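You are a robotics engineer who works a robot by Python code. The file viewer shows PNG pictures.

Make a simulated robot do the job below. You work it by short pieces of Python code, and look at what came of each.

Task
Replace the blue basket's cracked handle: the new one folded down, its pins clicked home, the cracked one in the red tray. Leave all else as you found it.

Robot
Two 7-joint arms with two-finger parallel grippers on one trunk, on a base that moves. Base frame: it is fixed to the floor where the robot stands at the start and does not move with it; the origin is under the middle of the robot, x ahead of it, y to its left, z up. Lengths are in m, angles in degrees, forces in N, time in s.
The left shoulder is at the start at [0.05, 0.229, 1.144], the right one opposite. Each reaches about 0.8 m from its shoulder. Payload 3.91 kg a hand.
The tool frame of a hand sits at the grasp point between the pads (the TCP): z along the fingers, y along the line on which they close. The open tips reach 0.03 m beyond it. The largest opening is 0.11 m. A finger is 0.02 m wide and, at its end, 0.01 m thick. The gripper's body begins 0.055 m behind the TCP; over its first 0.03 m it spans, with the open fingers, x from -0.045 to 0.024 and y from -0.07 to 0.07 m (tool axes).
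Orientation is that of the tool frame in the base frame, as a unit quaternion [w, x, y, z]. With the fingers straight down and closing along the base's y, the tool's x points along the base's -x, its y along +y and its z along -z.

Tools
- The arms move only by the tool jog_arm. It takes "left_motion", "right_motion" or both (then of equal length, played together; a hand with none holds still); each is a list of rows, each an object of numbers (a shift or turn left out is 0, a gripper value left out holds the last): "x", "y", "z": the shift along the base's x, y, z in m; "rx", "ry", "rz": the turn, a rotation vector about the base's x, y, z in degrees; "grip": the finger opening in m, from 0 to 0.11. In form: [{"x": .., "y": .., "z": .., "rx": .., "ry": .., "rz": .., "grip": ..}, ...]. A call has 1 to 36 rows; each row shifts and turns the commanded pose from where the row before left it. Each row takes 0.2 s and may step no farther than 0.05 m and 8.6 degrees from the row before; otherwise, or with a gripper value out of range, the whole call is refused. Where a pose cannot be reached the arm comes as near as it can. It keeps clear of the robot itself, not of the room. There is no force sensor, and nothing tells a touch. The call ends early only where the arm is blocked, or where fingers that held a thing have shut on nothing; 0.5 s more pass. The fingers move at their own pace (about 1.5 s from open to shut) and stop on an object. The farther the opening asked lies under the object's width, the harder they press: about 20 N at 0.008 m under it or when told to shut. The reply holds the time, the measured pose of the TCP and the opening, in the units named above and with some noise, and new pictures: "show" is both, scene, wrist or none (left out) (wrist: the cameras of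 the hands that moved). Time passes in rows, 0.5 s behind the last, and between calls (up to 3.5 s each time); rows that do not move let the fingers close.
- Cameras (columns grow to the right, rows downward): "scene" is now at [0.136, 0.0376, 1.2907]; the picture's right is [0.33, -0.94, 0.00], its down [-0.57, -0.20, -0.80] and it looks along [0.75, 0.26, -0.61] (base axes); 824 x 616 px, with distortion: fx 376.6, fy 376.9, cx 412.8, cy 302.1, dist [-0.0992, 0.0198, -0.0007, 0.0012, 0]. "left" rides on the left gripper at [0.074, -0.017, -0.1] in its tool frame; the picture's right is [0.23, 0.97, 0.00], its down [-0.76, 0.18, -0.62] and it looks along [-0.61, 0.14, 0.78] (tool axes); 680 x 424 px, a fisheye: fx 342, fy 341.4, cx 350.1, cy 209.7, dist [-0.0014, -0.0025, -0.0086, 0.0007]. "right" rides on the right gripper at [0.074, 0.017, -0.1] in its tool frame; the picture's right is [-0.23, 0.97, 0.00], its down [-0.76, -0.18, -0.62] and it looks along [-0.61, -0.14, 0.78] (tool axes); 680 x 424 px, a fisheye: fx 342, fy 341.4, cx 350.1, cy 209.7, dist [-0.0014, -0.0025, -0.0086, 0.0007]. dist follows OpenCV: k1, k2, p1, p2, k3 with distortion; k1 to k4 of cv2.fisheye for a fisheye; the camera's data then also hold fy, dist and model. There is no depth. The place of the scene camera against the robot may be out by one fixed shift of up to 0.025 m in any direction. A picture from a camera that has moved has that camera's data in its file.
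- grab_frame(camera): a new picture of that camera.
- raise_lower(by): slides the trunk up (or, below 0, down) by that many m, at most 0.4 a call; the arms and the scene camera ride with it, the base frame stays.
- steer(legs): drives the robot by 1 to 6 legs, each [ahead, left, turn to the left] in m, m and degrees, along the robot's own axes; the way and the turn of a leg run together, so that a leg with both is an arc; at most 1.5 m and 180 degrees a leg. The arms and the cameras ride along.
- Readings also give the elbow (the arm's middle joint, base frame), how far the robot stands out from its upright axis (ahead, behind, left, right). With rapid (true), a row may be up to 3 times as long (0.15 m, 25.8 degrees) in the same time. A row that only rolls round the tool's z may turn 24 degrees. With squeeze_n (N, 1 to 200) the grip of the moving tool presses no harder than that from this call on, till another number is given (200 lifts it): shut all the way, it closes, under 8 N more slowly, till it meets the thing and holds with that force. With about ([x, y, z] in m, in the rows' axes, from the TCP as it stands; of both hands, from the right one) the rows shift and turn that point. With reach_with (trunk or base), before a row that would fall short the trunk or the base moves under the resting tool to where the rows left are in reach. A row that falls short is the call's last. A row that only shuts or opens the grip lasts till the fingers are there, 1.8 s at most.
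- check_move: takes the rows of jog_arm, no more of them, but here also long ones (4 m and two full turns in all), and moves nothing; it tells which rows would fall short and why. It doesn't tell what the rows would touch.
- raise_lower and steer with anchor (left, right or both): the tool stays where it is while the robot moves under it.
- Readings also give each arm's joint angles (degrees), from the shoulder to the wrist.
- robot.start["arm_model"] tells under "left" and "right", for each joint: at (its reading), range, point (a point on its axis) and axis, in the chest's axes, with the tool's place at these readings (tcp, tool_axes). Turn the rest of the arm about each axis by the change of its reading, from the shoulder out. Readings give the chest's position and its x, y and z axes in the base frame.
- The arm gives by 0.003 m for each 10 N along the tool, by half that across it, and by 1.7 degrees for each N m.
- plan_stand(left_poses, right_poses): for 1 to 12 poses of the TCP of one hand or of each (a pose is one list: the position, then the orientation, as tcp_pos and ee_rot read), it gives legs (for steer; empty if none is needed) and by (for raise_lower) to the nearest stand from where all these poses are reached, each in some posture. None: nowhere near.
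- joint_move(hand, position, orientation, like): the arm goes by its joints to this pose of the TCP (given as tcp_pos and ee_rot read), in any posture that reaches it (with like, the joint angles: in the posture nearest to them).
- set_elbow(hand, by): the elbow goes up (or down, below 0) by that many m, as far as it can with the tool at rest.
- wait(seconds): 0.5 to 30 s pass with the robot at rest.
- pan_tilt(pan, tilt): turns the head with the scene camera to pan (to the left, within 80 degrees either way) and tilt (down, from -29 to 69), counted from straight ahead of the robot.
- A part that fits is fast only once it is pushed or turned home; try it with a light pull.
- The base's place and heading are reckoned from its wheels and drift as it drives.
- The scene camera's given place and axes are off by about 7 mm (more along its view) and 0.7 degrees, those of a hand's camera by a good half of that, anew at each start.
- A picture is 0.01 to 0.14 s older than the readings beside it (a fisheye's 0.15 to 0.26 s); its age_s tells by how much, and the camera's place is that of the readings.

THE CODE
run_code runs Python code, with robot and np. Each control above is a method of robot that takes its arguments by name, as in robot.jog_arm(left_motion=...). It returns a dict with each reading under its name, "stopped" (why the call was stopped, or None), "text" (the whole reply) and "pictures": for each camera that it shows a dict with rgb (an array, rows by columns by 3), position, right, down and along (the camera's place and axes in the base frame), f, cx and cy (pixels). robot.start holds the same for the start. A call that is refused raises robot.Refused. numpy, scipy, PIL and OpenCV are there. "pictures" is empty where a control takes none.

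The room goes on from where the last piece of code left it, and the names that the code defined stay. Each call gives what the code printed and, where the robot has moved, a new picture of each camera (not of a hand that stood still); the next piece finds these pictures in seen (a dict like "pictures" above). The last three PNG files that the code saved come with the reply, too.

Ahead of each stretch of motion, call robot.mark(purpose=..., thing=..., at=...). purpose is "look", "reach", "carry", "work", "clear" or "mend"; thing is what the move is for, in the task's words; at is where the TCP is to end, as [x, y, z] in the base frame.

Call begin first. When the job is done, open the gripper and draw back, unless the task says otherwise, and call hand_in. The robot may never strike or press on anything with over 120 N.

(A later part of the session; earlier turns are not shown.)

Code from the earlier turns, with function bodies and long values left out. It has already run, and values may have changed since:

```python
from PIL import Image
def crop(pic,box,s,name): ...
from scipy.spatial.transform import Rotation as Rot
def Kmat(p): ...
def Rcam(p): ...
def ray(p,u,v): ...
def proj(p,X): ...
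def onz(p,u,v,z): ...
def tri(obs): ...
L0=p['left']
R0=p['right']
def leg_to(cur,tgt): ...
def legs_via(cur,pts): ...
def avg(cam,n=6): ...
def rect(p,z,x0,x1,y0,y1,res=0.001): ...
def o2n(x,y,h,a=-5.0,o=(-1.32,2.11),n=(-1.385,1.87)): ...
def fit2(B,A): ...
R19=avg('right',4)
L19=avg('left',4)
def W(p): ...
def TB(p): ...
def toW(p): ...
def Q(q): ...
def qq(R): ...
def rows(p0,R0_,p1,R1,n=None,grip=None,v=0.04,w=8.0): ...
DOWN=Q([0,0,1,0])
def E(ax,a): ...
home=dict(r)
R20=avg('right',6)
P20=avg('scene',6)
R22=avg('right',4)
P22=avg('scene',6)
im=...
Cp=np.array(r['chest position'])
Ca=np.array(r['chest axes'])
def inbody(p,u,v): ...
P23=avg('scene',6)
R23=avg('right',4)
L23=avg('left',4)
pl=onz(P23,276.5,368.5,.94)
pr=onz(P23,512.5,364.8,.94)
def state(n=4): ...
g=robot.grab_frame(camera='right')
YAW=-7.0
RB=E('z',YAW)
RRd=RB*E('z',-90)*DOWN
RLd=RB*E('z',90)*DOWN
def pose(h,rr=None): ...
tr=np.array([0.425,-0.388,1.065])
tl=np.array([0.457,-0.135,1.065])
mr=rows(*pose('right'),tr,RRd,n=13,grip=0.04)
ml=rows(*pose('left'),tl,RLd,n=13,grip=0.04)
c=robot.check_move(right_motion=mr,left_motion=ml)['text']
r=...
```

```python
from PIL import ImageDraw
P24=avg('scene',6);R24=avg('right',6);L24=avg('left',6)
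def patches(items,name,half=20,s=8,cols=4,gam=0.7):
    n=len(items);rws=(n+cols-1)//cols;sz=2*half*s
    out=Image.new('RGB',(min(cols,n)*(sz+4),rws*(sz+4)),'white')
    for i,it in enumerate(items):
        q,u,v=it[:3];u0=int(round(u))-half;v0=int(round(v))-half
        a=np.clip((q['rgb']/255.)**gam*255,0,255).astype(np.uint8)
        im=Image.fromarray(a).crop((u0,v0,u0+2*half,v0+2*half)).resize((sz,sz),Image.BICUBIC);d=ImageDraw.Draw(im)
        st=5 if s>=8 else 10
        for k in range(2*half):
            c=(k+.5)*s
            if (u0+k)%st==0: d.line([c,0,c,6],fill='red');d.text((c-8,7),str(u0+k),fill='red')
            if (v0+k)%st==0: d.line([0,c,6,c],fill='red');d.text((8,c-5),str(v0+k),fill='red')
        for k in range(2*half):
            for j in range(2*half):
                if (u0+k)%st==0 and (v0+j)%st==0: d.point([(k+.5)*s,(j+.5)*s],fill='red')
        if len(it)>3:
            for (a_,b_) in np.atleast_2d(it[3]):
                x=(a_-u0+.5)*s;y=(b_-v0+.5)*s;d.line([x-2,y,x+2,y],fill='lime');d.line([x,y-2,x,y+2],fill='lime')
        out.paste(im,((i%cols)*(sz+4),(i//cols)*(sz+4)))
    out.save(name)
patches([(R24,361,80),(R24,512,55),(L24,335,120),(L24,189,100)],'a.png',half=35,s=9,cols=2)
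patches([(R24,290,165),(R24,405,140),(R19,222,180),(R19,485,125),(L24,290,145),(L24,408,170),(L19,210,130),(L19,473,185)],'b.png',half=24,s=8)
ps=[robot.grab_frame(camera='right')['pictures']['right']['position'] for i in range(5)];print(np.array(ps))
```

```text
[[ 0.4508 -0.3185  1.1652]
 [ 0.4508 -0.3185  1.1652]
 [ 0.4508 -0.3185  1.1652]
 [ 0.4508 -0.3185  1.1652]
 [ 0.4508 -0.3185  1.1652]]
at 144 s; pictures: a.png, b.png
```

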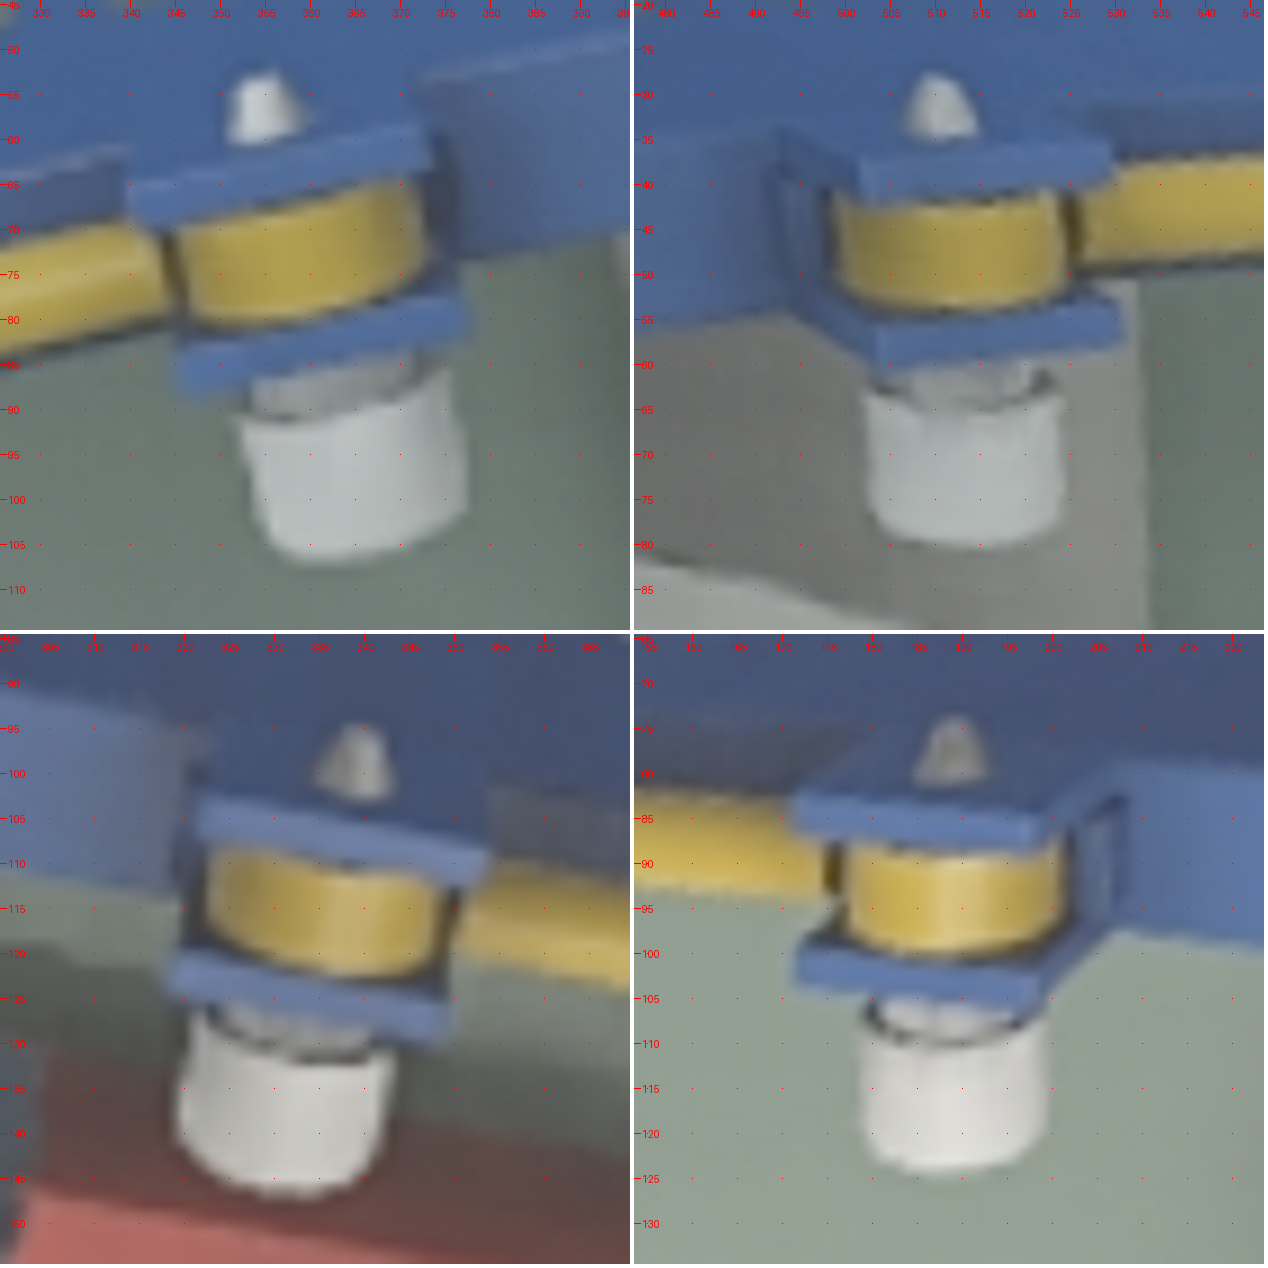

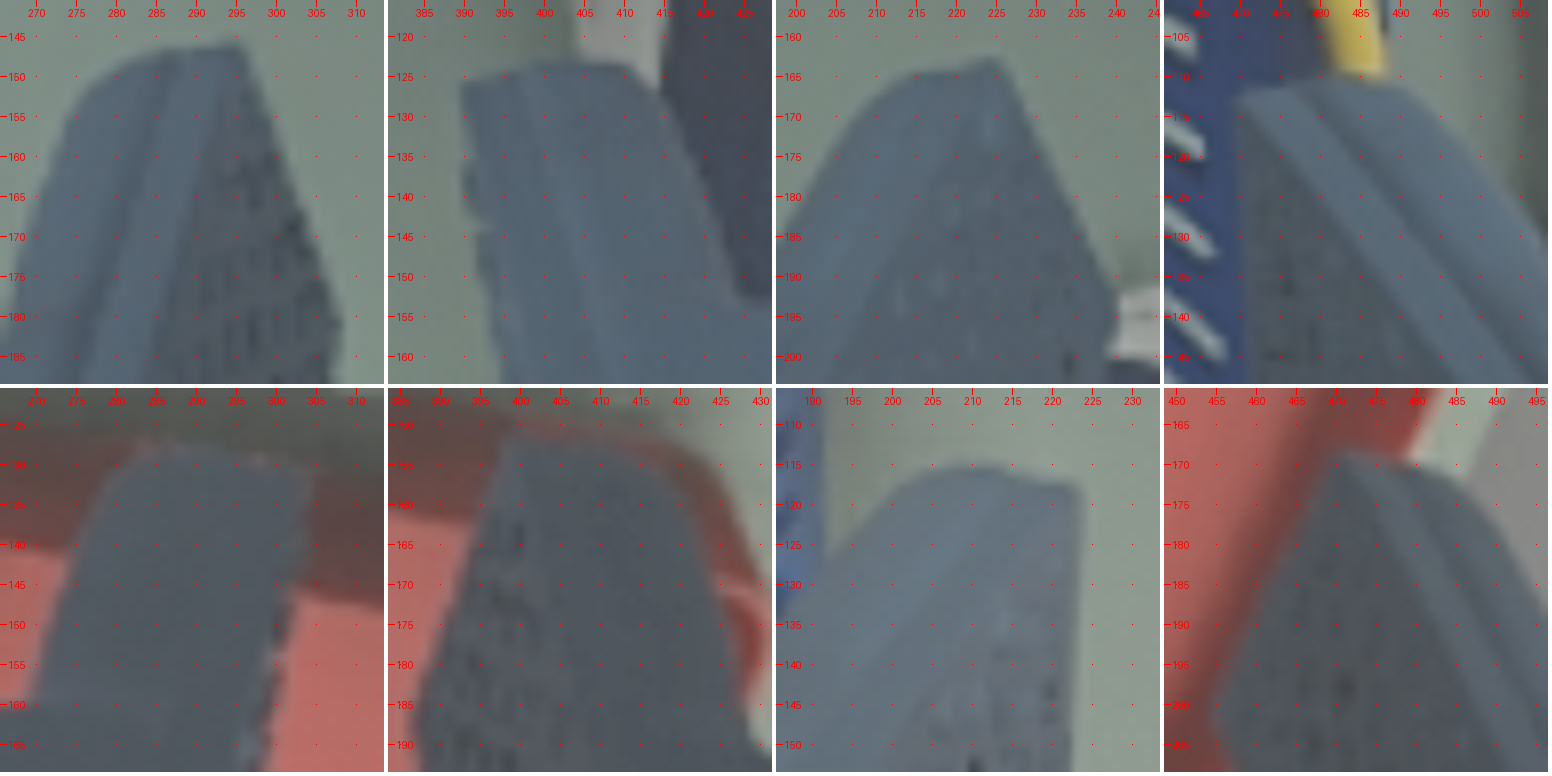

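```python
for q,rr,h in ((R0,robot.start,'right'),(R19,home,'right'),(R24,r,'right'),(L0,robot.start,'left'),(L19,home,'left'),(L24,r,'left')):
    pp,RR=pose(h,rr);print(h,RR.inv().apply(q['position']-pp),(RR.inv().as_matrix()@Rcam(q)).T.ravel())
patches([(R20,83,217),(R20,154,137),(R20,255,113),(R20,135,202),(R20,254,52),(R20,26,320),
 (R19,286,234),(R19,240,130),(R19,485,72),(R19,490,192),(R23,54,121),(R23,330,114),
 (R24,180,130),(R24,648,47),(R24,641,136),(R24,394,69),(L24,514,157),(L24,55,87)],'a.png',half=16,s=8,cols=6)
patches([(P24,286,368),(P24,501,365),(P24,303,314),(P24,486,312),(P24,256,489),(P24,533,483),
 (P24,507,427),(P23,512,249),(P23,742,250),(L23,153,73),(L19,8,78),(L19,159,76),
 (P22,311,293),(P22,485,292),(P22,293,371),(P22,503,368),(P22,492,208),(P22,690,211)],'b.png',half=17,s=8,cols=6)
```

```text
right [ 0.074   0.0183 -0.1019] [-0.2282  0.9736  0.0016 -0.7611 -0.1774 -0.6239 -0.6072 -0.1435  0.7815]
right [ 0.0748  0.0177 -0.1022] [-0.2275  0.9738  0.0008 -0.7614 -0.1773 -0.6235 -0.607  -0.1424  0.7818]
right [ 0.0735  0.0174 -0.1012] [-0.2268  0.974   0.0004 -0.7613 -0.177  -0.6237 -0.6074 -0.1418  0.7816]
left [ 0.0759 -0.0199 -0.1007] [ 0.2294  0.9733 -0.     -0.7618  0.1795 -0.6225 -0.6059  0.1428  0.7826]
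left [ 0.0728 -0.0186 -0.1021] [ 0.2263  0.974  -0.0003 -0.7623  0.177  -0.6226 -0.6063  0.1411  0.7826]
left [ 0.0762 -0.0157 -0.1032] [ 0.2267  0.974   0.002  -0.7612  0.1784 -0.6235 -0.6076  0.1398  0.7819]
at 144 s; pictures: a.png, b.png
```

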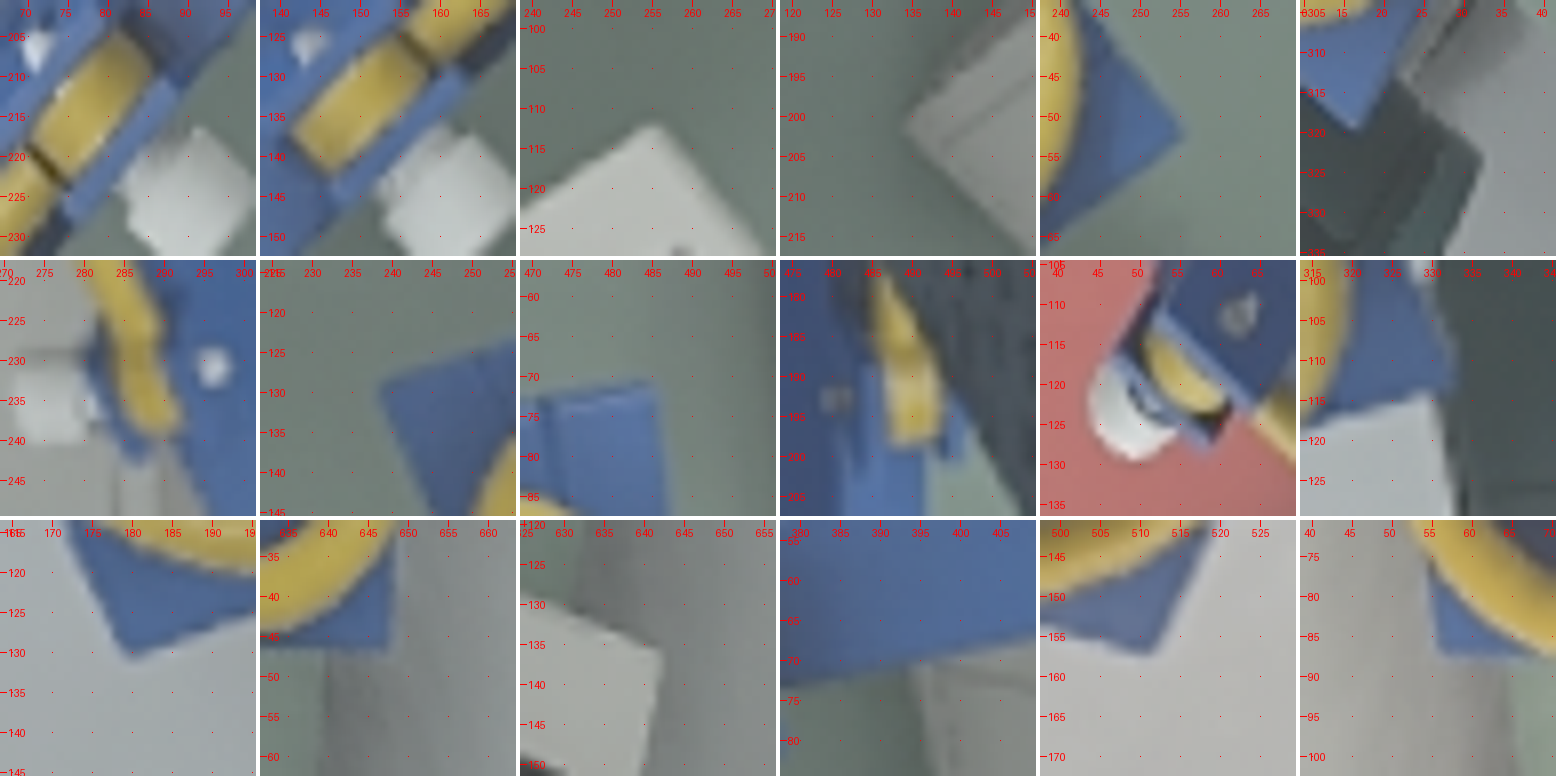

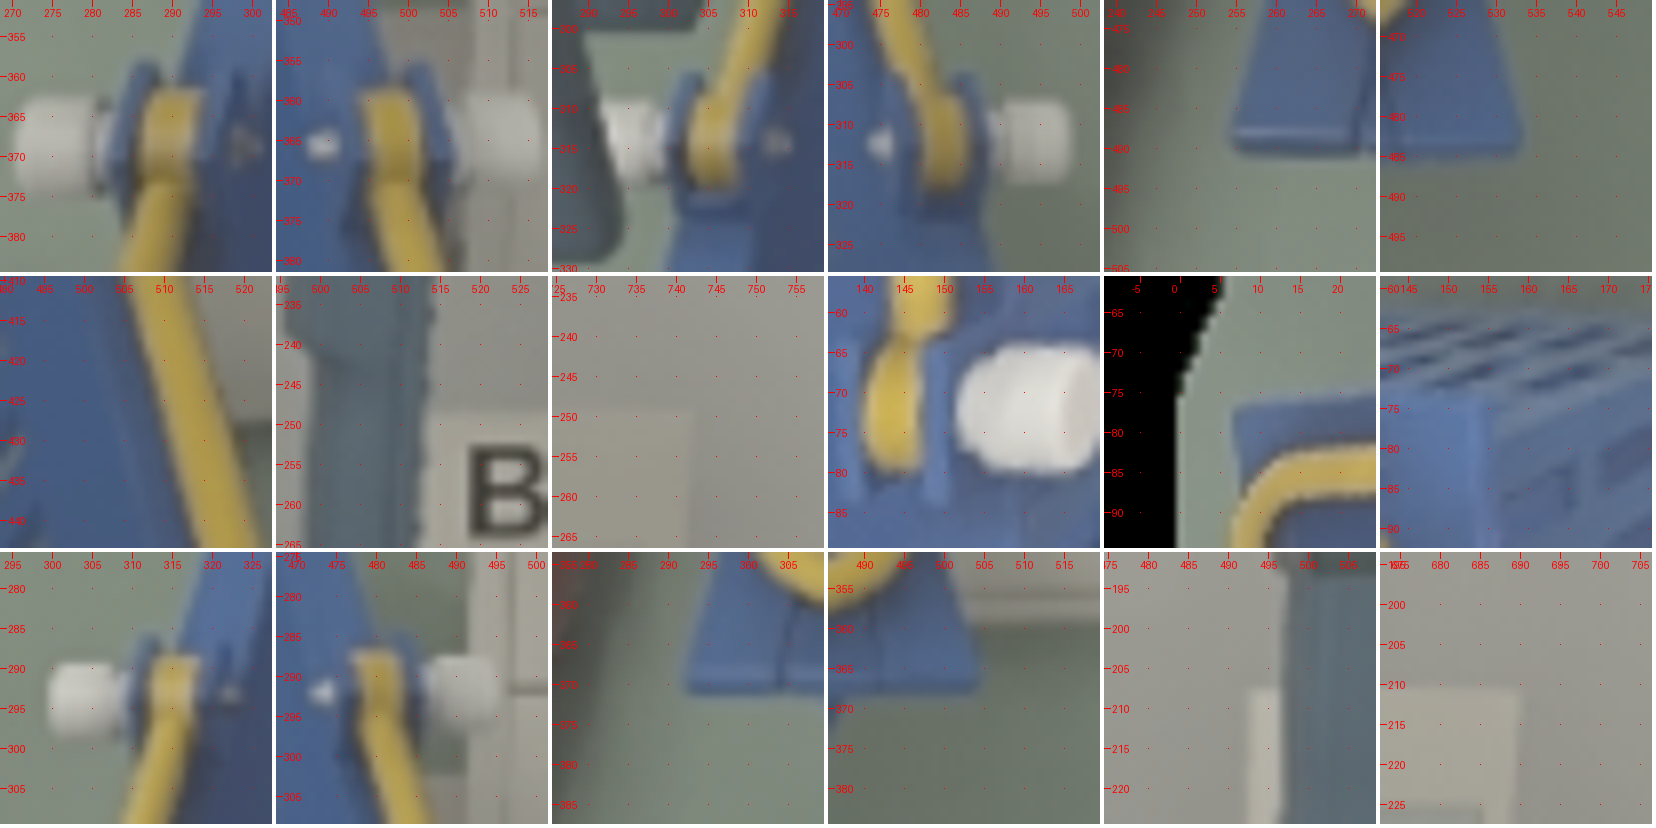

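```python
from scipy.optimize import least_squares
def orth(M): u,s,vt=np.linalg.svd(M);return u@vt
NOM={'right':(np.array([0.074,0.0172,-0.1]),orth(np.array([[-0.2272,0.9738,0],[-0.7613,-0.1776,-0.6235],[-0.6072,-0.1417,0.7818]]).T)),
     'left':(np.array([0.074,-0.0172,-0.1]),orth(np.array([[0.2272,0.9738,0],[-0.7613,0.1776,-0.6235],[-0.6072,0.1417,0.7818]]).T))}
def mk(q,pos,R):
    o=dict(q);o['position']=np.array(pos);o['right'],o['down'],o['along']=R.T;return o
def fastproj(q,pos,R,X):
    Xc=(np.atleast_2d(X)-pos)@R;d=q['dist']
    if q['model']=='fisheye':
        rr=np.hypot(Xc[:,0],Xc[:,1])+1e-12; th=np.arctan2(rr,Xc[:,2]);k=th*(1+d[0]*th**2+d[1]*th**4+d[2]*th**6+d[3]*th**8)/rr
        x,y=k*Xc[:,0],k*Xc[:,1]
    else:
        a,b=Xc[:,0]/Xc[:,2],Xc[:,1]/Xc[:,2];r2=a*a+b*b;k=1+d[0]*r2+d[1]*r2*r2
        x=a*k+2*d[2]*a*b+d[3]*(r2+2*a*a);y=b*k+d[2]*(r2+2*b*b)+2*d[3]*a*b
    return np.c_[q['f']*x+q['cx'],q['fy']*y+q['cy']]
FING={'right':[((1,-.02),(295.7,145.5)),((-1,-.02),(308.8,180)),((1,.02),(389.3,126)),((1,-.055),(225.7,162.5)),((-1,-.055),(241,194.5)),((1,.055),(469.5,112.8)),((-1,.055),(471.2,150))],
      'left':[((1,-.02),(304.8,130.5)),((1,.02),(398,151)),((-1,.02),(386,185.5)),((1,-.055),(223.8,117.5)),((1,.055),(469.3,168)),((-1,.055),(454.5,200.5)),((-1,-.055),(223,154))]}
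VIEWS=[
 (R20,'right',0,dict(TRn=(70.3,205.6),TRf=(142.6,126.8),KT=(255,111.6),CRf=(255.6,52),CR=(16.5,319.6),HRn=(90.7,226),HRf=(161.7,146.2),KB=(133.8,201.5))),
 (R19,'right',0,dict(TRn=(297,230.8),CR=(238,129.3),CL=(485.4,72),TLn=(479.5,192.8))),
 (R23,'right',1,dict(TLn=(63.4,110.4),CR=(333,113.5))),
 (R24,'right',1,dict(TRn=(354.3,53.7),TRf=(509.8,28.8),CR=(179.5,130.8),CRf=(647.6,47),KT=(642.4,136),KB=(393.5,70),HRn=(364.7,95),HRf=(513.2,69))),
 (L24,'left',1,dict(TLn=(339.8,95.7),TLf=(189.3,74.8),CL=(511.6,157.5),CLf=(56,87.2),HLn=(331.3,135),HLf=(189,113.5))),
 (L19,'left',0,dict(CR=(6.5,77.5),CL=(154.5,74))),
 (L23,'left',1,dict(HLn=(163,72.3))),
 (P24,'scene',1,dict(TLn=(300.6,368.3),TRn=(487.8,365.4),TLf=(314.8,314.3),TRf=(474,312.4),CL=(254.4,488),CR=(533.4,482.2),HLn=(276,368.6),HRn=(511.8,364.8),HRf=(494.4,312.2))),
 (P23,'scene',1,dict(TLn=(300.6,368.3),TRn=(487.8,365.4),KTR=(742.5,249))),
 (P22,'scene',0,dict(TLn=(323.2,293.2),TRn=(472,292),CL=(292.2,368.8),CR=(504.4,366),KT=(492.6,207.6),KTR=(690,210.5),HLn=(303.6,293.7),HRn=(491.3,292.2))),
]
def BA(VIEWS,init=None,ref=1):
    names=sorted({k for v in VIEWS for k in v[3]});stands=sorted({v[2] for v in VIEWS}-{ref})
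    X0=[]
    for n in names:
        ob=[(v[0],*v[3][n]) for v in VIEWS if n in v[3]]
        X0.append(init[n] if init and n in init else (tri(ob)[0] if len(ob)>1 else onz(*ob[0],.93)))
    cams=['right','left','scene']
    def unpack(x):
        i=0;C={c:x[6*j:6*j+6] for j,c in enumerate(cams)};i=18
        F=x[i:i+4];i+=4
        S={s:x[i+3*j:i+3*j+3] for j,s in enumerate(stands)};i+=3*len(stands)
        V=x[i:i+6*len(VIEWS)].reshape(-1,6);i+=V.size
        return C,F,S,V,dict(zip(names,x[i:].reshape(-1,3)))
    def vpose(v,e,C,S):
        q,c,s,_=v;R=Rcam(q);pos=q['position']+R@C[c][:3]+e[:3];R=Rot.from_rotvec(e[3:]).as_matrix()@R@Rot.from_rotvec(C[c][3:]).as_matrix()
        if s in S:
            Z=Rot.from_rotvec([0,0,S[s][2]]).as_matrix();c0=np.array([0.2,-0.23,0]);pos=Z@(pos-c0)+c0+[S[s][0],S[s][1],0];R=Z@R
        return pos,R
    def res(x,show=False):
        C,F,S,V,X=unpack(x);out=[]
        for c in cams: out+=[C[c][:3]/(0.007 if c=='scene' else 0.004),C[c][3:]/np.radians(0.7 if c=='scene' else 0.45)]
        out+=[F/np.array([.001,.0005,.001,.0003])]
        for s in S: out.append(S[s]/np.array([.004,.004,.008])/(1 if s==0 else 10))
        for v,e in zip(VIEWS,V):
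            out+=[e[:3]/.001,e[3:]/np.radians(.12)]
            pos,R=vpose(v,e,C,S);ks=list(v[3]);d=fastproj(v[0],pos,R,np.array([X[k] for k in ks]))-np.array([v[3][k] for k in ks])
            out.append(d.ravel()/0.6)
            if show: print(v[1],v[2],np.round(e[:3]*1000,1),{k:np.round(a,1).tolist() for k,a in zip(ks,d)})
        for c,q in(('right',R24),('left',L24)):
            p0,R=NOM[c];pos=p0+R@C[c][:3];R=R@Rot.from_rotvec(C[c][3:]).as_matrix()
            P=np.array([[a*(.01+F[0])+F[3],b+np.sign(b)*F[1],.03+F[2]] for (a,b),_ in FING[c]])
            d=fastproj(q,pos,R,P)-np.array([u for _,u in FING[c]]);out.append(d.ravel()/0.6)
            if show: print(c,np.round(d,1).tolist())
        zs=np.array([X[k][2] for k in names if k[0] in 'TH' and len(k)==3]);out.append((zs-zs.mean())/.0004)
        zs=np.array([X[k][2] for k in names if k[0]=='C']);out.append((zs-zs.mean())/.0004)
        return np.concatenate(out)
    x0=np.r_[np.zeros(22+3*len(stands)+6*len(VIEWS)),np.ravel(X0)]
    so=least_squares(res,x0,loss='soft_l1',f_scale=2,x_scale=0.001);res(so.x,True)
    sd=np.sqrt(np.diag(np.linalg.inv(so.jac.T@so.jac)))
    C,F,S,V,X=unpack(so.x);Cs,Fs,_,_,Xs=unpack(sd)
    for c in C: print(c,C[c][:3]*1000,np.degrees(C[c][3:]),'sd',Cs[c][:3]*1000)
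    print('F',F*1000,'S',S)
    for k in X: print(k,X[k],np.round(Xs[k]*1000,1))
    return C,F,S,[mk(v[0],*vpose(v,e,C,S)) for v,e in zip(VIEWS,V)],X
CAL,FF,SS,VP,XX=BA(VIEWS)
```

```text
right 0 [-0.4  0.3 -0.2] {'TRn': [-0.0, -0.3], 'TRf': [-0.3, -1.2], 'KT': [-0.0, -0.0], 'CRf': [-0.0, 0.3], 'CR': [0.1, -0.3], 'HRn': [0.2, 0.2], 'HRf': [-0.1, 0.3], 'KB': [-0.1, 2.3]}
right 0 [ 0.7  0.1 -0.5] {'TRn': [0.6, -0.6], 'CR': [-0.0, 0.7], 'CL': [-0.0, -0.1], 'TLn': [-0.3, 0.0]}
right 1 [ 0.5 -0.5  0.2] {'TLn': [-0.3, 0.0], 'CR': [0.3, -0.2]}
right 1 [-0.1 -0.7  1. ] {'TRn': [0.0, 0.1], 'TRf': [-0.3, 0.4], 'CR': [-0.4, -0.1], 'CRf': [0.2, -0.1], 'KT': [0.0, 0.1], 'KB': [0.6, -0.8], 'HRn': [0.0, 0.1], 'HRf': [0.0, 0.1]}
left 1 [ 0.4  0.9 -0. ] {'TLn': [-0.0, 0.0], 'TLf': [0.1, -0.0], 'CL': [-0.1, -0.1], 'CLf': [0.0, -0.0], 'HLn': [-0.1, 0.2], 'HLf': [0.0, -0.0]}
left 0 [-0.3 -0.2 -0.2] {'CR': [0.4, -0.3], 'CL': [-0.3, 0.1]}
left 1 [-0.4  0.2 -0.2] {'HLn': [0.1, -0.2]}
scene 1 [-0.4  0.1 -0.2] {'TLn': [0.0, 0.2], 'TRn': [0.2, 0.1], 'TLf': [-0.0, -0.4], 'TRf': [0.4, -0.2], 'CL': [0.0, 0.2], 'CR': [0.0, 0.2], 'HLn': [0.2, -0.0], 'HRn': [-0.5, 0.2], 'HRf': [-0.5, -0.4]}
scene 1 [0.1 0.  0.2] {'TLn': [-0.2, -0.0], 'TRn': [0.2, -0.1], 'KTR': [-0.0, 0.0]}
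scene 0 [ 0.1 -0.2  0. ] {'TLn': [0.2, 0.3], 'TRn': [0.4, 0.1], 'CL': [-0.4, -0.1], 'CR': [0.1, -0.2], 'KT': [-0.2, 0.1], 'KTR': [0.0, -0.0], 'HLn': [0.3, 0.0], 'HRn': [-0.2, -0.2]}
right [[0.6, -0.2], [-0.3, 0.1], [-0.1, 0.1], [-0.0, 0.1], [-0.1, -0.2], [-0.1, -0.2], [0.0, 0.1]]
left [[-0.2, 0.6], [0.3, -0.3], [-0.0, -0.1], [0.3, -0.3], [0.4, 0.1], [-0.3, -0.8], [-0.5, 0.7]]
right [0.7379 3.0589 0.8689] [ 0.0352  0.3172 -0.1556] sd [0.4556 0.8142 0.8972]
left [0.9617 1.0828 1.794 ] [ 0.2199  0.0851 -0.069 ] sd [0.5688 0.984  0.9416]
scene [  4.7904   1.8995 -13.6161] [ 0.5701  0.6108 -0.6229] sd [2.6071 2.5757 1.5892]
F [-0.6745  0.309  -0.409  -0.0589] S {0: array([ 0.0013, -0.0008, -0.0001])}
CL [ 0.3116 -0.0967  0.9303] [1.1 0.9 1.5]
CLf [ 0.7237 -0.1382  0.9303] [2.2 1.3 1.6]
CR [ 0.283  -0.3745  0.9304] [1.  0.9 1.6]
CRf [ 0.695  -0.4175  0.9303] [1.6 1.2 1.6]
HLf [ 0.5728 -0.1121  0.9404] [1.2 1.1 1.7]
HLn [ 0.4635 -0.1008  0.9404] [0.8 0.9 1.6]
HRf [ 0.5425 -0.4119  0.9403] [1.  1.  1.7]
HRn [ 0.4332 -0.401   0.9404] [0.9 0.9 1.6]
KB [ 0.4639 -0.4395  0.7707] [1.3 1.8 6.6]
KT [ 0.617  -0.4523  1.0047] [1.3 1.2 1.8]
KTR [ 0.5757 -0.8698  1.0076] [11.5 14.3  6.8]
TLf [ 0.5694 -0.143   0.9404] [1.1 1.  1.7]
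TLn [ 0.4602 -0.132   0.9405] [0.8 0.9 1.6]
TRf [ 0.5449 -0.3819  0.9404] [1.  0.9 1.7]
TRn [ 0.4364 -0.3705  0.9405] [0.8 0.8 1.6]
at 144 s; pictures: none, as the robot has not moved
```

```python
def cal(q,c):
    R=Rcam(q);return mk(q,q['position']+R@CAL[c][:3],R@Rot.from_rotvec(CAL[c][3:]).as_matrix())
def intool(q,c):
    p0,R=NOM[c];return mk(q,p0+R@CAL[c][:3],R@Rot.from_rotvec(CAL[c][3:]).as_matrix())
def toolpose(q,c):
    p0,R=NOM[c];Rt=Rcam(q)@R.T;return q['position']-Rt@p0,Rot.from_matrix(Rt)
BO=(XX['HLn']+XX['HRn']+XX['TLn']+XX['TRn'])/4;BO[2]=0
d=XX['HLn']-XX['HRn'];YAW=-np.degrees(np.arctan2(d[0],d[1]));RB=E('z',YAW)
def BW(p): return RB.apply(p)+BO
def WB(p): return RB.inv().apply(np.array(p)-BO)
MOD={k:WB(v) for k,v in XX.items()};print(YAW,MOD)
RRd=RB*E('z',-90)*DOWN; RLd=RB*E('z',90)*DOWN
for h,q in(('right',R24),('left',L24)): print(h,WB(toolpose(q,h)[0]),WB(pose(h)[0]),WB(tr if h=='right' else tl))
CMD={'right':(tr,E('z',-7)*E('z',-90)*DOWN),'left':(tl,E('z',-7)*E('z',90)*DOWN)}
for h,q in(('right',R24),('left',L24)): CMD[h]=((toolpose(q,h)[0]+pose(h)[0]+CMD[h][0])/3,pose(h)[1])
def plan(h,wps,cmd=None):
    p,R=cmd or CMD[h];out=[]
    for w in wps:
        p1=p if w[0] is None else np.array(w[0],float);R1=R if w[1] is None else w[1]
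        out+=rows(p,R,p1,R1,n=w[2] if len(w)>2 else None,grip=w[3] if len(w)>3 else None);p,R=p1,R1
    return out,(p,R)
def go(right=None,left=None,check=True,dry=False,**kw):
    global r
    a={};e={}
    for h,w in(('right',right),('left',left)):
        if w: a[h+'_motion'],e[h]=plan(h,w)
    n=max(map(len,a.values()))
    for k in a: a[k]+=[{'x':0.0}]*(n-len(a[k]))
    if check or dry:
        c=robot.check_move(**a)['text']
        if dry or 'every row' not in c: print('CHECK:',c);return False
    r=robot.jog_arm(**a,**kw);CMD.update(e)
    if r['stopped']: print('STOPPED',r['text'])
    for h in e: print(h,'B',WB(pose(h)[0]),'err mm',np.round((pose(h)[0]-CMD[h][0])*1000,1),'deg',np.round(np.degrees((pose(h)[1]*CMD[h][1].inv()).as_rotvec()),2),'grip',r[h+'_gripper_width'],r[h+'_joint angles'])
    return not r['stopped']
go(left=[(BW([0,0.112,0.952]),RLd),(BW([0,0.112,0.995]),RLd),(BW([0,0.153,0.995]),RLd),(BW([0,0.153,0.964]),RLd),(BW([0,0.19,0.964]),RLd),(BW([-0.05,0.27,1.1]),RLd)],dry=True)
robot.mark(purpose="reach", thing="cracked handle's right pin", at=BW([0,-0.153,0.964]).tolist())
go(right=[(BW([0,-0.153,0.99]),RRd,4,0.032)],left=[(BW([0,0.111,0.985]),RLd,4)])
R25=avg('right',4);L25=avg('left',4)
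def showpred(q,c,keys,name,**kw):
    qc=cal(q,c);uv=proj(qc,[BW(MOD[k]) for k in keys]);return [(q,*u,u) for u in uv]
patches(showpred(R25,'right',['TRn','HRn','TRf','HRf','CR'],'')+showpred(L25,'left',['TLn','HLn','TLf','HLf','CL'],''),'a.png',half=22,s=7,cols=5)
```

```text
-5.765249978902487 {'CL': array([-0.1516,  0.1399,  0.9303]), 'CLf': array([0.2626, 0.14  , 0.9303]), 'CR': array([-0.1521, -0.1394,  0.9304]), 'CRf': array([ 0.2621, -0.1408,  0.9303]), 'HLf': array([0.1099, 0.1508, 0.9404]), 'HLn': array([-0.    ,  0.1511,  0.9404]), 'HRf': array([ 0.1098, -0.1505,  0.9403]), 'HRn': array([-0.    , -0.1507,  0.9404]), 'KB': array([ 0.0344, -0.1859,  0.7707]), 'KT': array([ 0.188 , -0.1833,  1.0047]), 'KTR': array([ 0.1889, -0.6028,  1.0076]), 'TLf': array([0.1096, 0.1197, 0.9404]), 'TLn': array([-0.0001,  0.1196,  0.9405]), 'TRf': array([ 0.1092, -0.1204,  0.9404]), 'TRn': array([ 0.0002, -0.12  ,  0.9405])}
right [-0.0098 -0.1406  1.0654] [-0.0099 -0.14    1.0641] [-0.0095 -0.1386  1.065 ]
left [-0.0053  0.1128  1.0669] [-0.004   0.115   1.0637] [-0.0031  0.1164  1.065 ]
CHECK: left hand would fall short: row 2, 3 (row 2: joint 1, 2 at its end (1 is at the shoulder); short by 0.018 m and 0.0 degrees; another posture of the arm reaches the last pose; with reach_with the robot looks for a place from which the rows are in reach)
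CHECK: left hand would fall short: row 3, 4 (row 3: joint 1, 2 at its end (1 is at the shoulder); short by 0.011 m and 0.0 degrees; another posture of the arm reaches the last pose; with reach_with the robot looks for a place from which the rows are in reach)
at 144 s; pictures: scene, a.png
```

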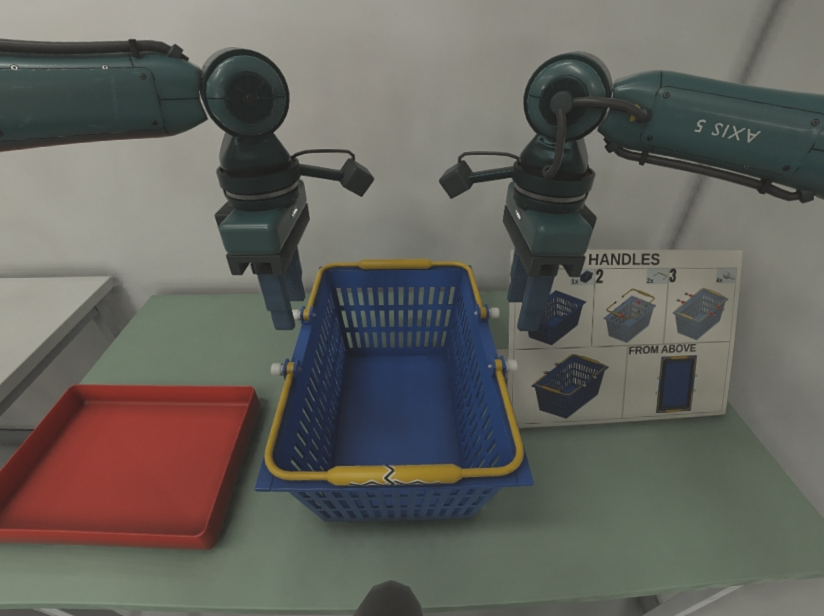

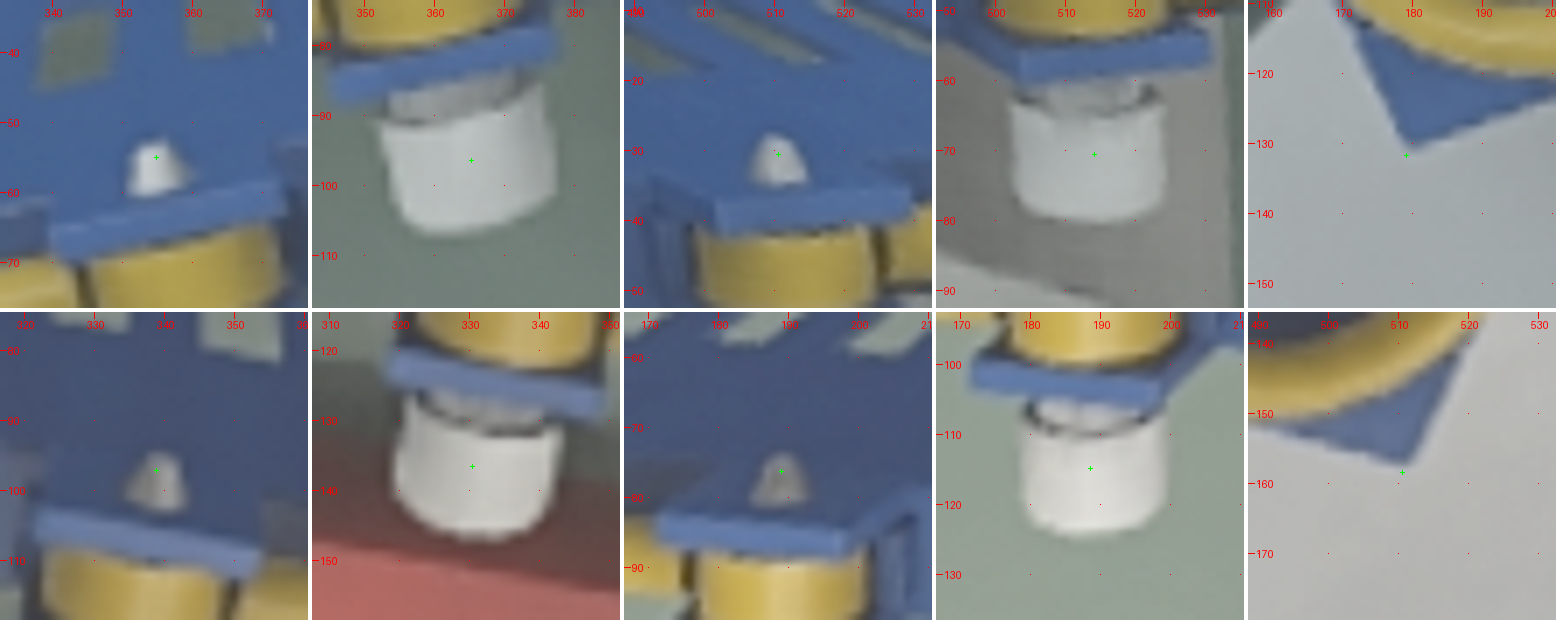

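```python
robot.mark(purpose="reach", thing="blue basket's left wall", at=BW([0,0.111,1.065]).tolist())
try:
    r=robot.joint_move(hand='left',position=BW([0,0.111,1.075]).tolist(),orientation=qq(RLd),like=[105,34,-95,98,110,-90,150])
    print(r['text'])
except robot.Refused as e: print('refused',e)
```

```text
refused it found no way there; nothing moved
at 144 s; pictures: scene
```

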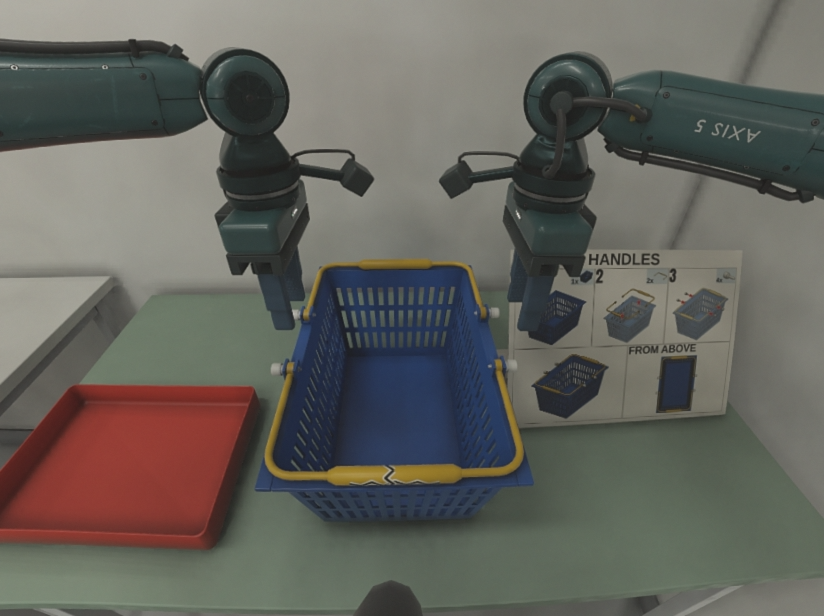

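```python
AM=robot.start['arm_model']
def rod(a,t):
    K=np.array([[0,-a[2],a[1]],[a[2],0,-a[0]],[-a[1],a[0],0]]);return np.eye(3)+np.sin(t)*K+(1-np.cos(t))*K@K
def fk(h,q):
    m=AM[h];R=np.eye(3);t=np.zeros(3);pts=[]
    for i in range(7):
        a=np.array(m['axis'][i]);a=a/np.linalg.norm(a);p=np.array(m['point'][i]);pts.append(R@p+t)
        Ri=rod(a,np.radians(q[i]-m['at'][i]));t=R@(p-Ri@p)+t;R=R@Ri
    return R@m['tcp']+t,R@np.array(m['tool_axes']).T,np.array(pts)
def ik(h,p,R,q0,chest,hd,mid=0.0):
    Z=E('z',hd);pc=Z.inv().apply(np.array(p)-chest);Rc=(Z.inv()*R).as_matrix();rg=np.array(AM[h]['range'])
    def f(q):
        a,b,_=fk(h,q);mg=np.minimum(q-rg[:,0],rg[:,1]-q)
        return np.r_[(a-pc)*1000,Rot.from_matrix(b@Rc.T).as_rotvec()*200,(q-q0)*0.003,np.maximum(0,20-mg)*0.03]
    s=least_squares(f,np.clip(q0,rg[:,0]+.01,rg[:,1]-.01),bounds=(rg[:,0],rg[:,1]));return s.x,np.linalg.norm(s.fun[:6])
ch=np.array(r['chest position']);hd=-7.77;ql=np.array(r['left_joint angles'])
print(E('z',hd).apply(fk('left',ql)[0])+ch,r['left_tcp_pos'])
for dz in(0,-.1,-.15,-.2):
    for y,z in((.112,.952),(.153,.964),(.19,.964)):
        q,e=ik('left',BW([0,y,z]),RLd,ql,ch+[0,0,dz],hd);print(dz,y,q.round(0),round(e,1))
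print('scene now');print([ (n,WB(onz(cal(P23,'scene'),u,v,z))) for n,(u,v,z) in dict(tabF=(600,603,.75),tabF2=(200,613,.75),tabF3=(800,577,.75),tabR=(728,404,.75),tabR2=(823,522,.75),tabB=(153,294,.75),tabB2=(503,290,.75),cardBR=(725,414,.75),bskL=(323,520,.75),bskR=(471,516,.75),trayBR=(254,386,.79),trayBL=(72,384,.79),trayFR=(203,535,.79)).items()])
R20c=VP[0]
for n,(u,v,z) in dict(cornerL=(337,119,.757),cornerR=(396,208,.757),gripL=(357,140,.76),gripR=(386,188,.76),legL=(294,154,.757),legL2=(327,123,.757),legR=(368,246,.757),tabcorner=(410,208,.75),tabback=(334,90,.75),tabright=(380,252,.75),cardbase=(216.5,115.5,.752),cardfront=(134,201.5,.752),cardtop2=(375,256,1.005)).items(): print(n,WB(onz(R20c,u,v,z)))
print(WB(ch))
```

```text
[ 0.4562 -0.1362  1.0656] [0.4559, -0.1363, 1.0637]
0 0.112 [-66. 147.  59. 105. 106. -67. 155.] 12.8
0 0.153 [-59. 146.  51. 104. 112. -66. 149.] 0.0
0 0.19 [-57. 141.  48. 105. 111. -66. 145.] 0.0
-0.1 0.112 [-65. 147.  75.  99. 110. -86. 154.] 0.0
-0.1 0.153 [-54. 144.  62. 100. 118. -81. 147.] 0.0
-0.1 0.19 [-52. 139.  59. 102. 117. -82. 143.] 0.0
-0.15 0.112 [-66. 147.  85.  95. 111. -96. 154.] 1.0
-0.15 0.153 [-52. 144.  67.  96. 120. -89. 146.] 0.0
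-0.15 0.19 [-50. 139.  65.  98. 119. -90. 142.] 0.0
-0.2 0.112 [ -64.  147.   90.   92.  113. -102.  154.] 8.3
-0.2 0.153 [-50. 145.  72.  91. 122. -96. 144.] 0.0
-0.2 0.19 [-48. 140.  70.  92. 121. -97. 140.] 0.0
scene now
[('tabF', array([-0.226 , -0.2466,  0.75  ])), ('tabF2', array([-0.2225,  0.237 ,  0.75  ])), ('tabF3', array([-0.2214, -0.5273,  0.75  ])), ('tabR', array([ 0.0558, -0.6235,  0.75  ])), ('tabR2', array([-0.1599, -0.6232,  0.75  ])), ('tabB', array([0.4271, 0.6169, 0.75  ])), ('tabB2', array([ 0.4286, -0.2691,  0.75  ])), ('cardBR', array([ 0.0345, -0.6013,  0.75  ])), ('bskL', array([-0.1107,  0.1027,  0.75  ])), ('bskR', array([-0.1103, -0.1035,  0.75  ])), ('trayBR', array([0.0971, 0.2459, 0.79  ])), ('trayBL', array([0.0977, 0.5878, 0.79  ])), ('trayFR', array([-0.1472,  0.2451,  0.79  ]))]
cornerL [ 0.3998 -0.3387  0.757 ]
cornerR [ 0.3945 -0.5879  0.757 ]
gripL [ 0.408  -0.3995  0.76  ]
gripR [ 0.4003 -0.5289  0.76  ]
legL [ 0.2858 -0.327   0.757 ]
legL2 [ 0.3769 -0.3301  0.757 ]
legR [ 0.2838 -0.5903  0.757 ]
tabcorner [ 0.4307 -0.6284  0.75  ]
tabback [ 0.4366 -0.2935  0.75  ]
tabright [ 0.2997 -0.635   0.75  ]
cardbase [ 0.2254 -0.1836  0.752 ]
cardfront [ 0.0358 -0.1857  0.752 ]
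cardtop2 [ 0.1892 -0.4025  1.005 ]
[-0.4575  0.003   1.1452]
at 144 s; pictures: none, as the robot has not moved
```

```python
robot.mark(purpose="reach", thing="cracked handle's right pin", at=BW([0,-0.153,0.964]).tolist())
r=robot.steer(legs=[[0,-0.07,0]],anchor='both');print(r['text'])
def resync(hs=('right','left')):
    for h in hs:
        q=robot.grab_frame(camera=h)['pictures'][h]
        CMD[h]=((toolpose(q,h)[0]+pose(h)[0])/2,pose(h)[1])
resync()
go(right=[(BW([0,-0.153,0.995]),RRd,4,0.032)],left=[(BW([0,0.111,0.995]),RLd,4)])
R25=avg('right',4);L25=avg('left',4);P25=avg('scene',4)
patches(showpred(R25,'right',['TRn','HRn','TRf','HRf','CR'],'')+showpred(L25,'left',['TLn','HLn','TLf','HLf','CL'],'')+showpred(R25,'right',['CRf'],'')+showpred(L25,'left',['CLf'],''),'a.png',half=24,s=8,cols=4)
```

```text
time: 145.8
left_tcp_pos: [0.4537, -0.1349, 1.0652]
left_ee_rot: [-0.001, -0.662, 0.749, 0.0]
left_gripper_width: 0.0396
left_joint angles: [-60.2, 136.0, 71.1, 102.0, 111.2, -88.2, 145.0]
left_elbow: [0.2969, 0.1236, 1.2553]
right_tcp_pos: [0.4223, -0.3888, 1.0647]
right_ee_rot: [0.0, 0.749, 0.662, -0.001]
right_gripper_width: 0.0398
right_joint angles: [108.8, 22.8, -94.7, 92.4, -72.6, 92.1, -21.6]
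right_elbow: [0.2624, -0.6441, 1.2388]
trunk travel left (down, up): [-0.365, 0.138]
robot x, y, heading: [-0.0165, -0.2713, -8.2]
stands out: [0.509, 0.295, 0.5, 0.39]
chest position: [-0.0171, -0.269, 1.1445]
chest axes: [[0.9907, -0.1359, 0.0], [0.1359, 0.9907, -0.0004], [0.0, 0.0004, 1.0]]
head pan, tilt: [0.0, 38.0]
right B [ 0.0004 -0.1529  0.9951] err mm [0.4 0.  0.1] deg [-0.08  0.08  0.01] grip 0.0315 [102.4, 24.6, -99.0, 93.7, -78.9, 85.8, -24.3]
left B [0.0015 0.1126 0.9954] err mm [1.7 1.4 0.4] deg [ 0.08 -0.08  0.17] grip 0.0396 [-58.3, 140.1, 55.9, 103.5, 111.2, -73.3, 145.4]
at 148 s; pictures: scene, right, left, a.png
```

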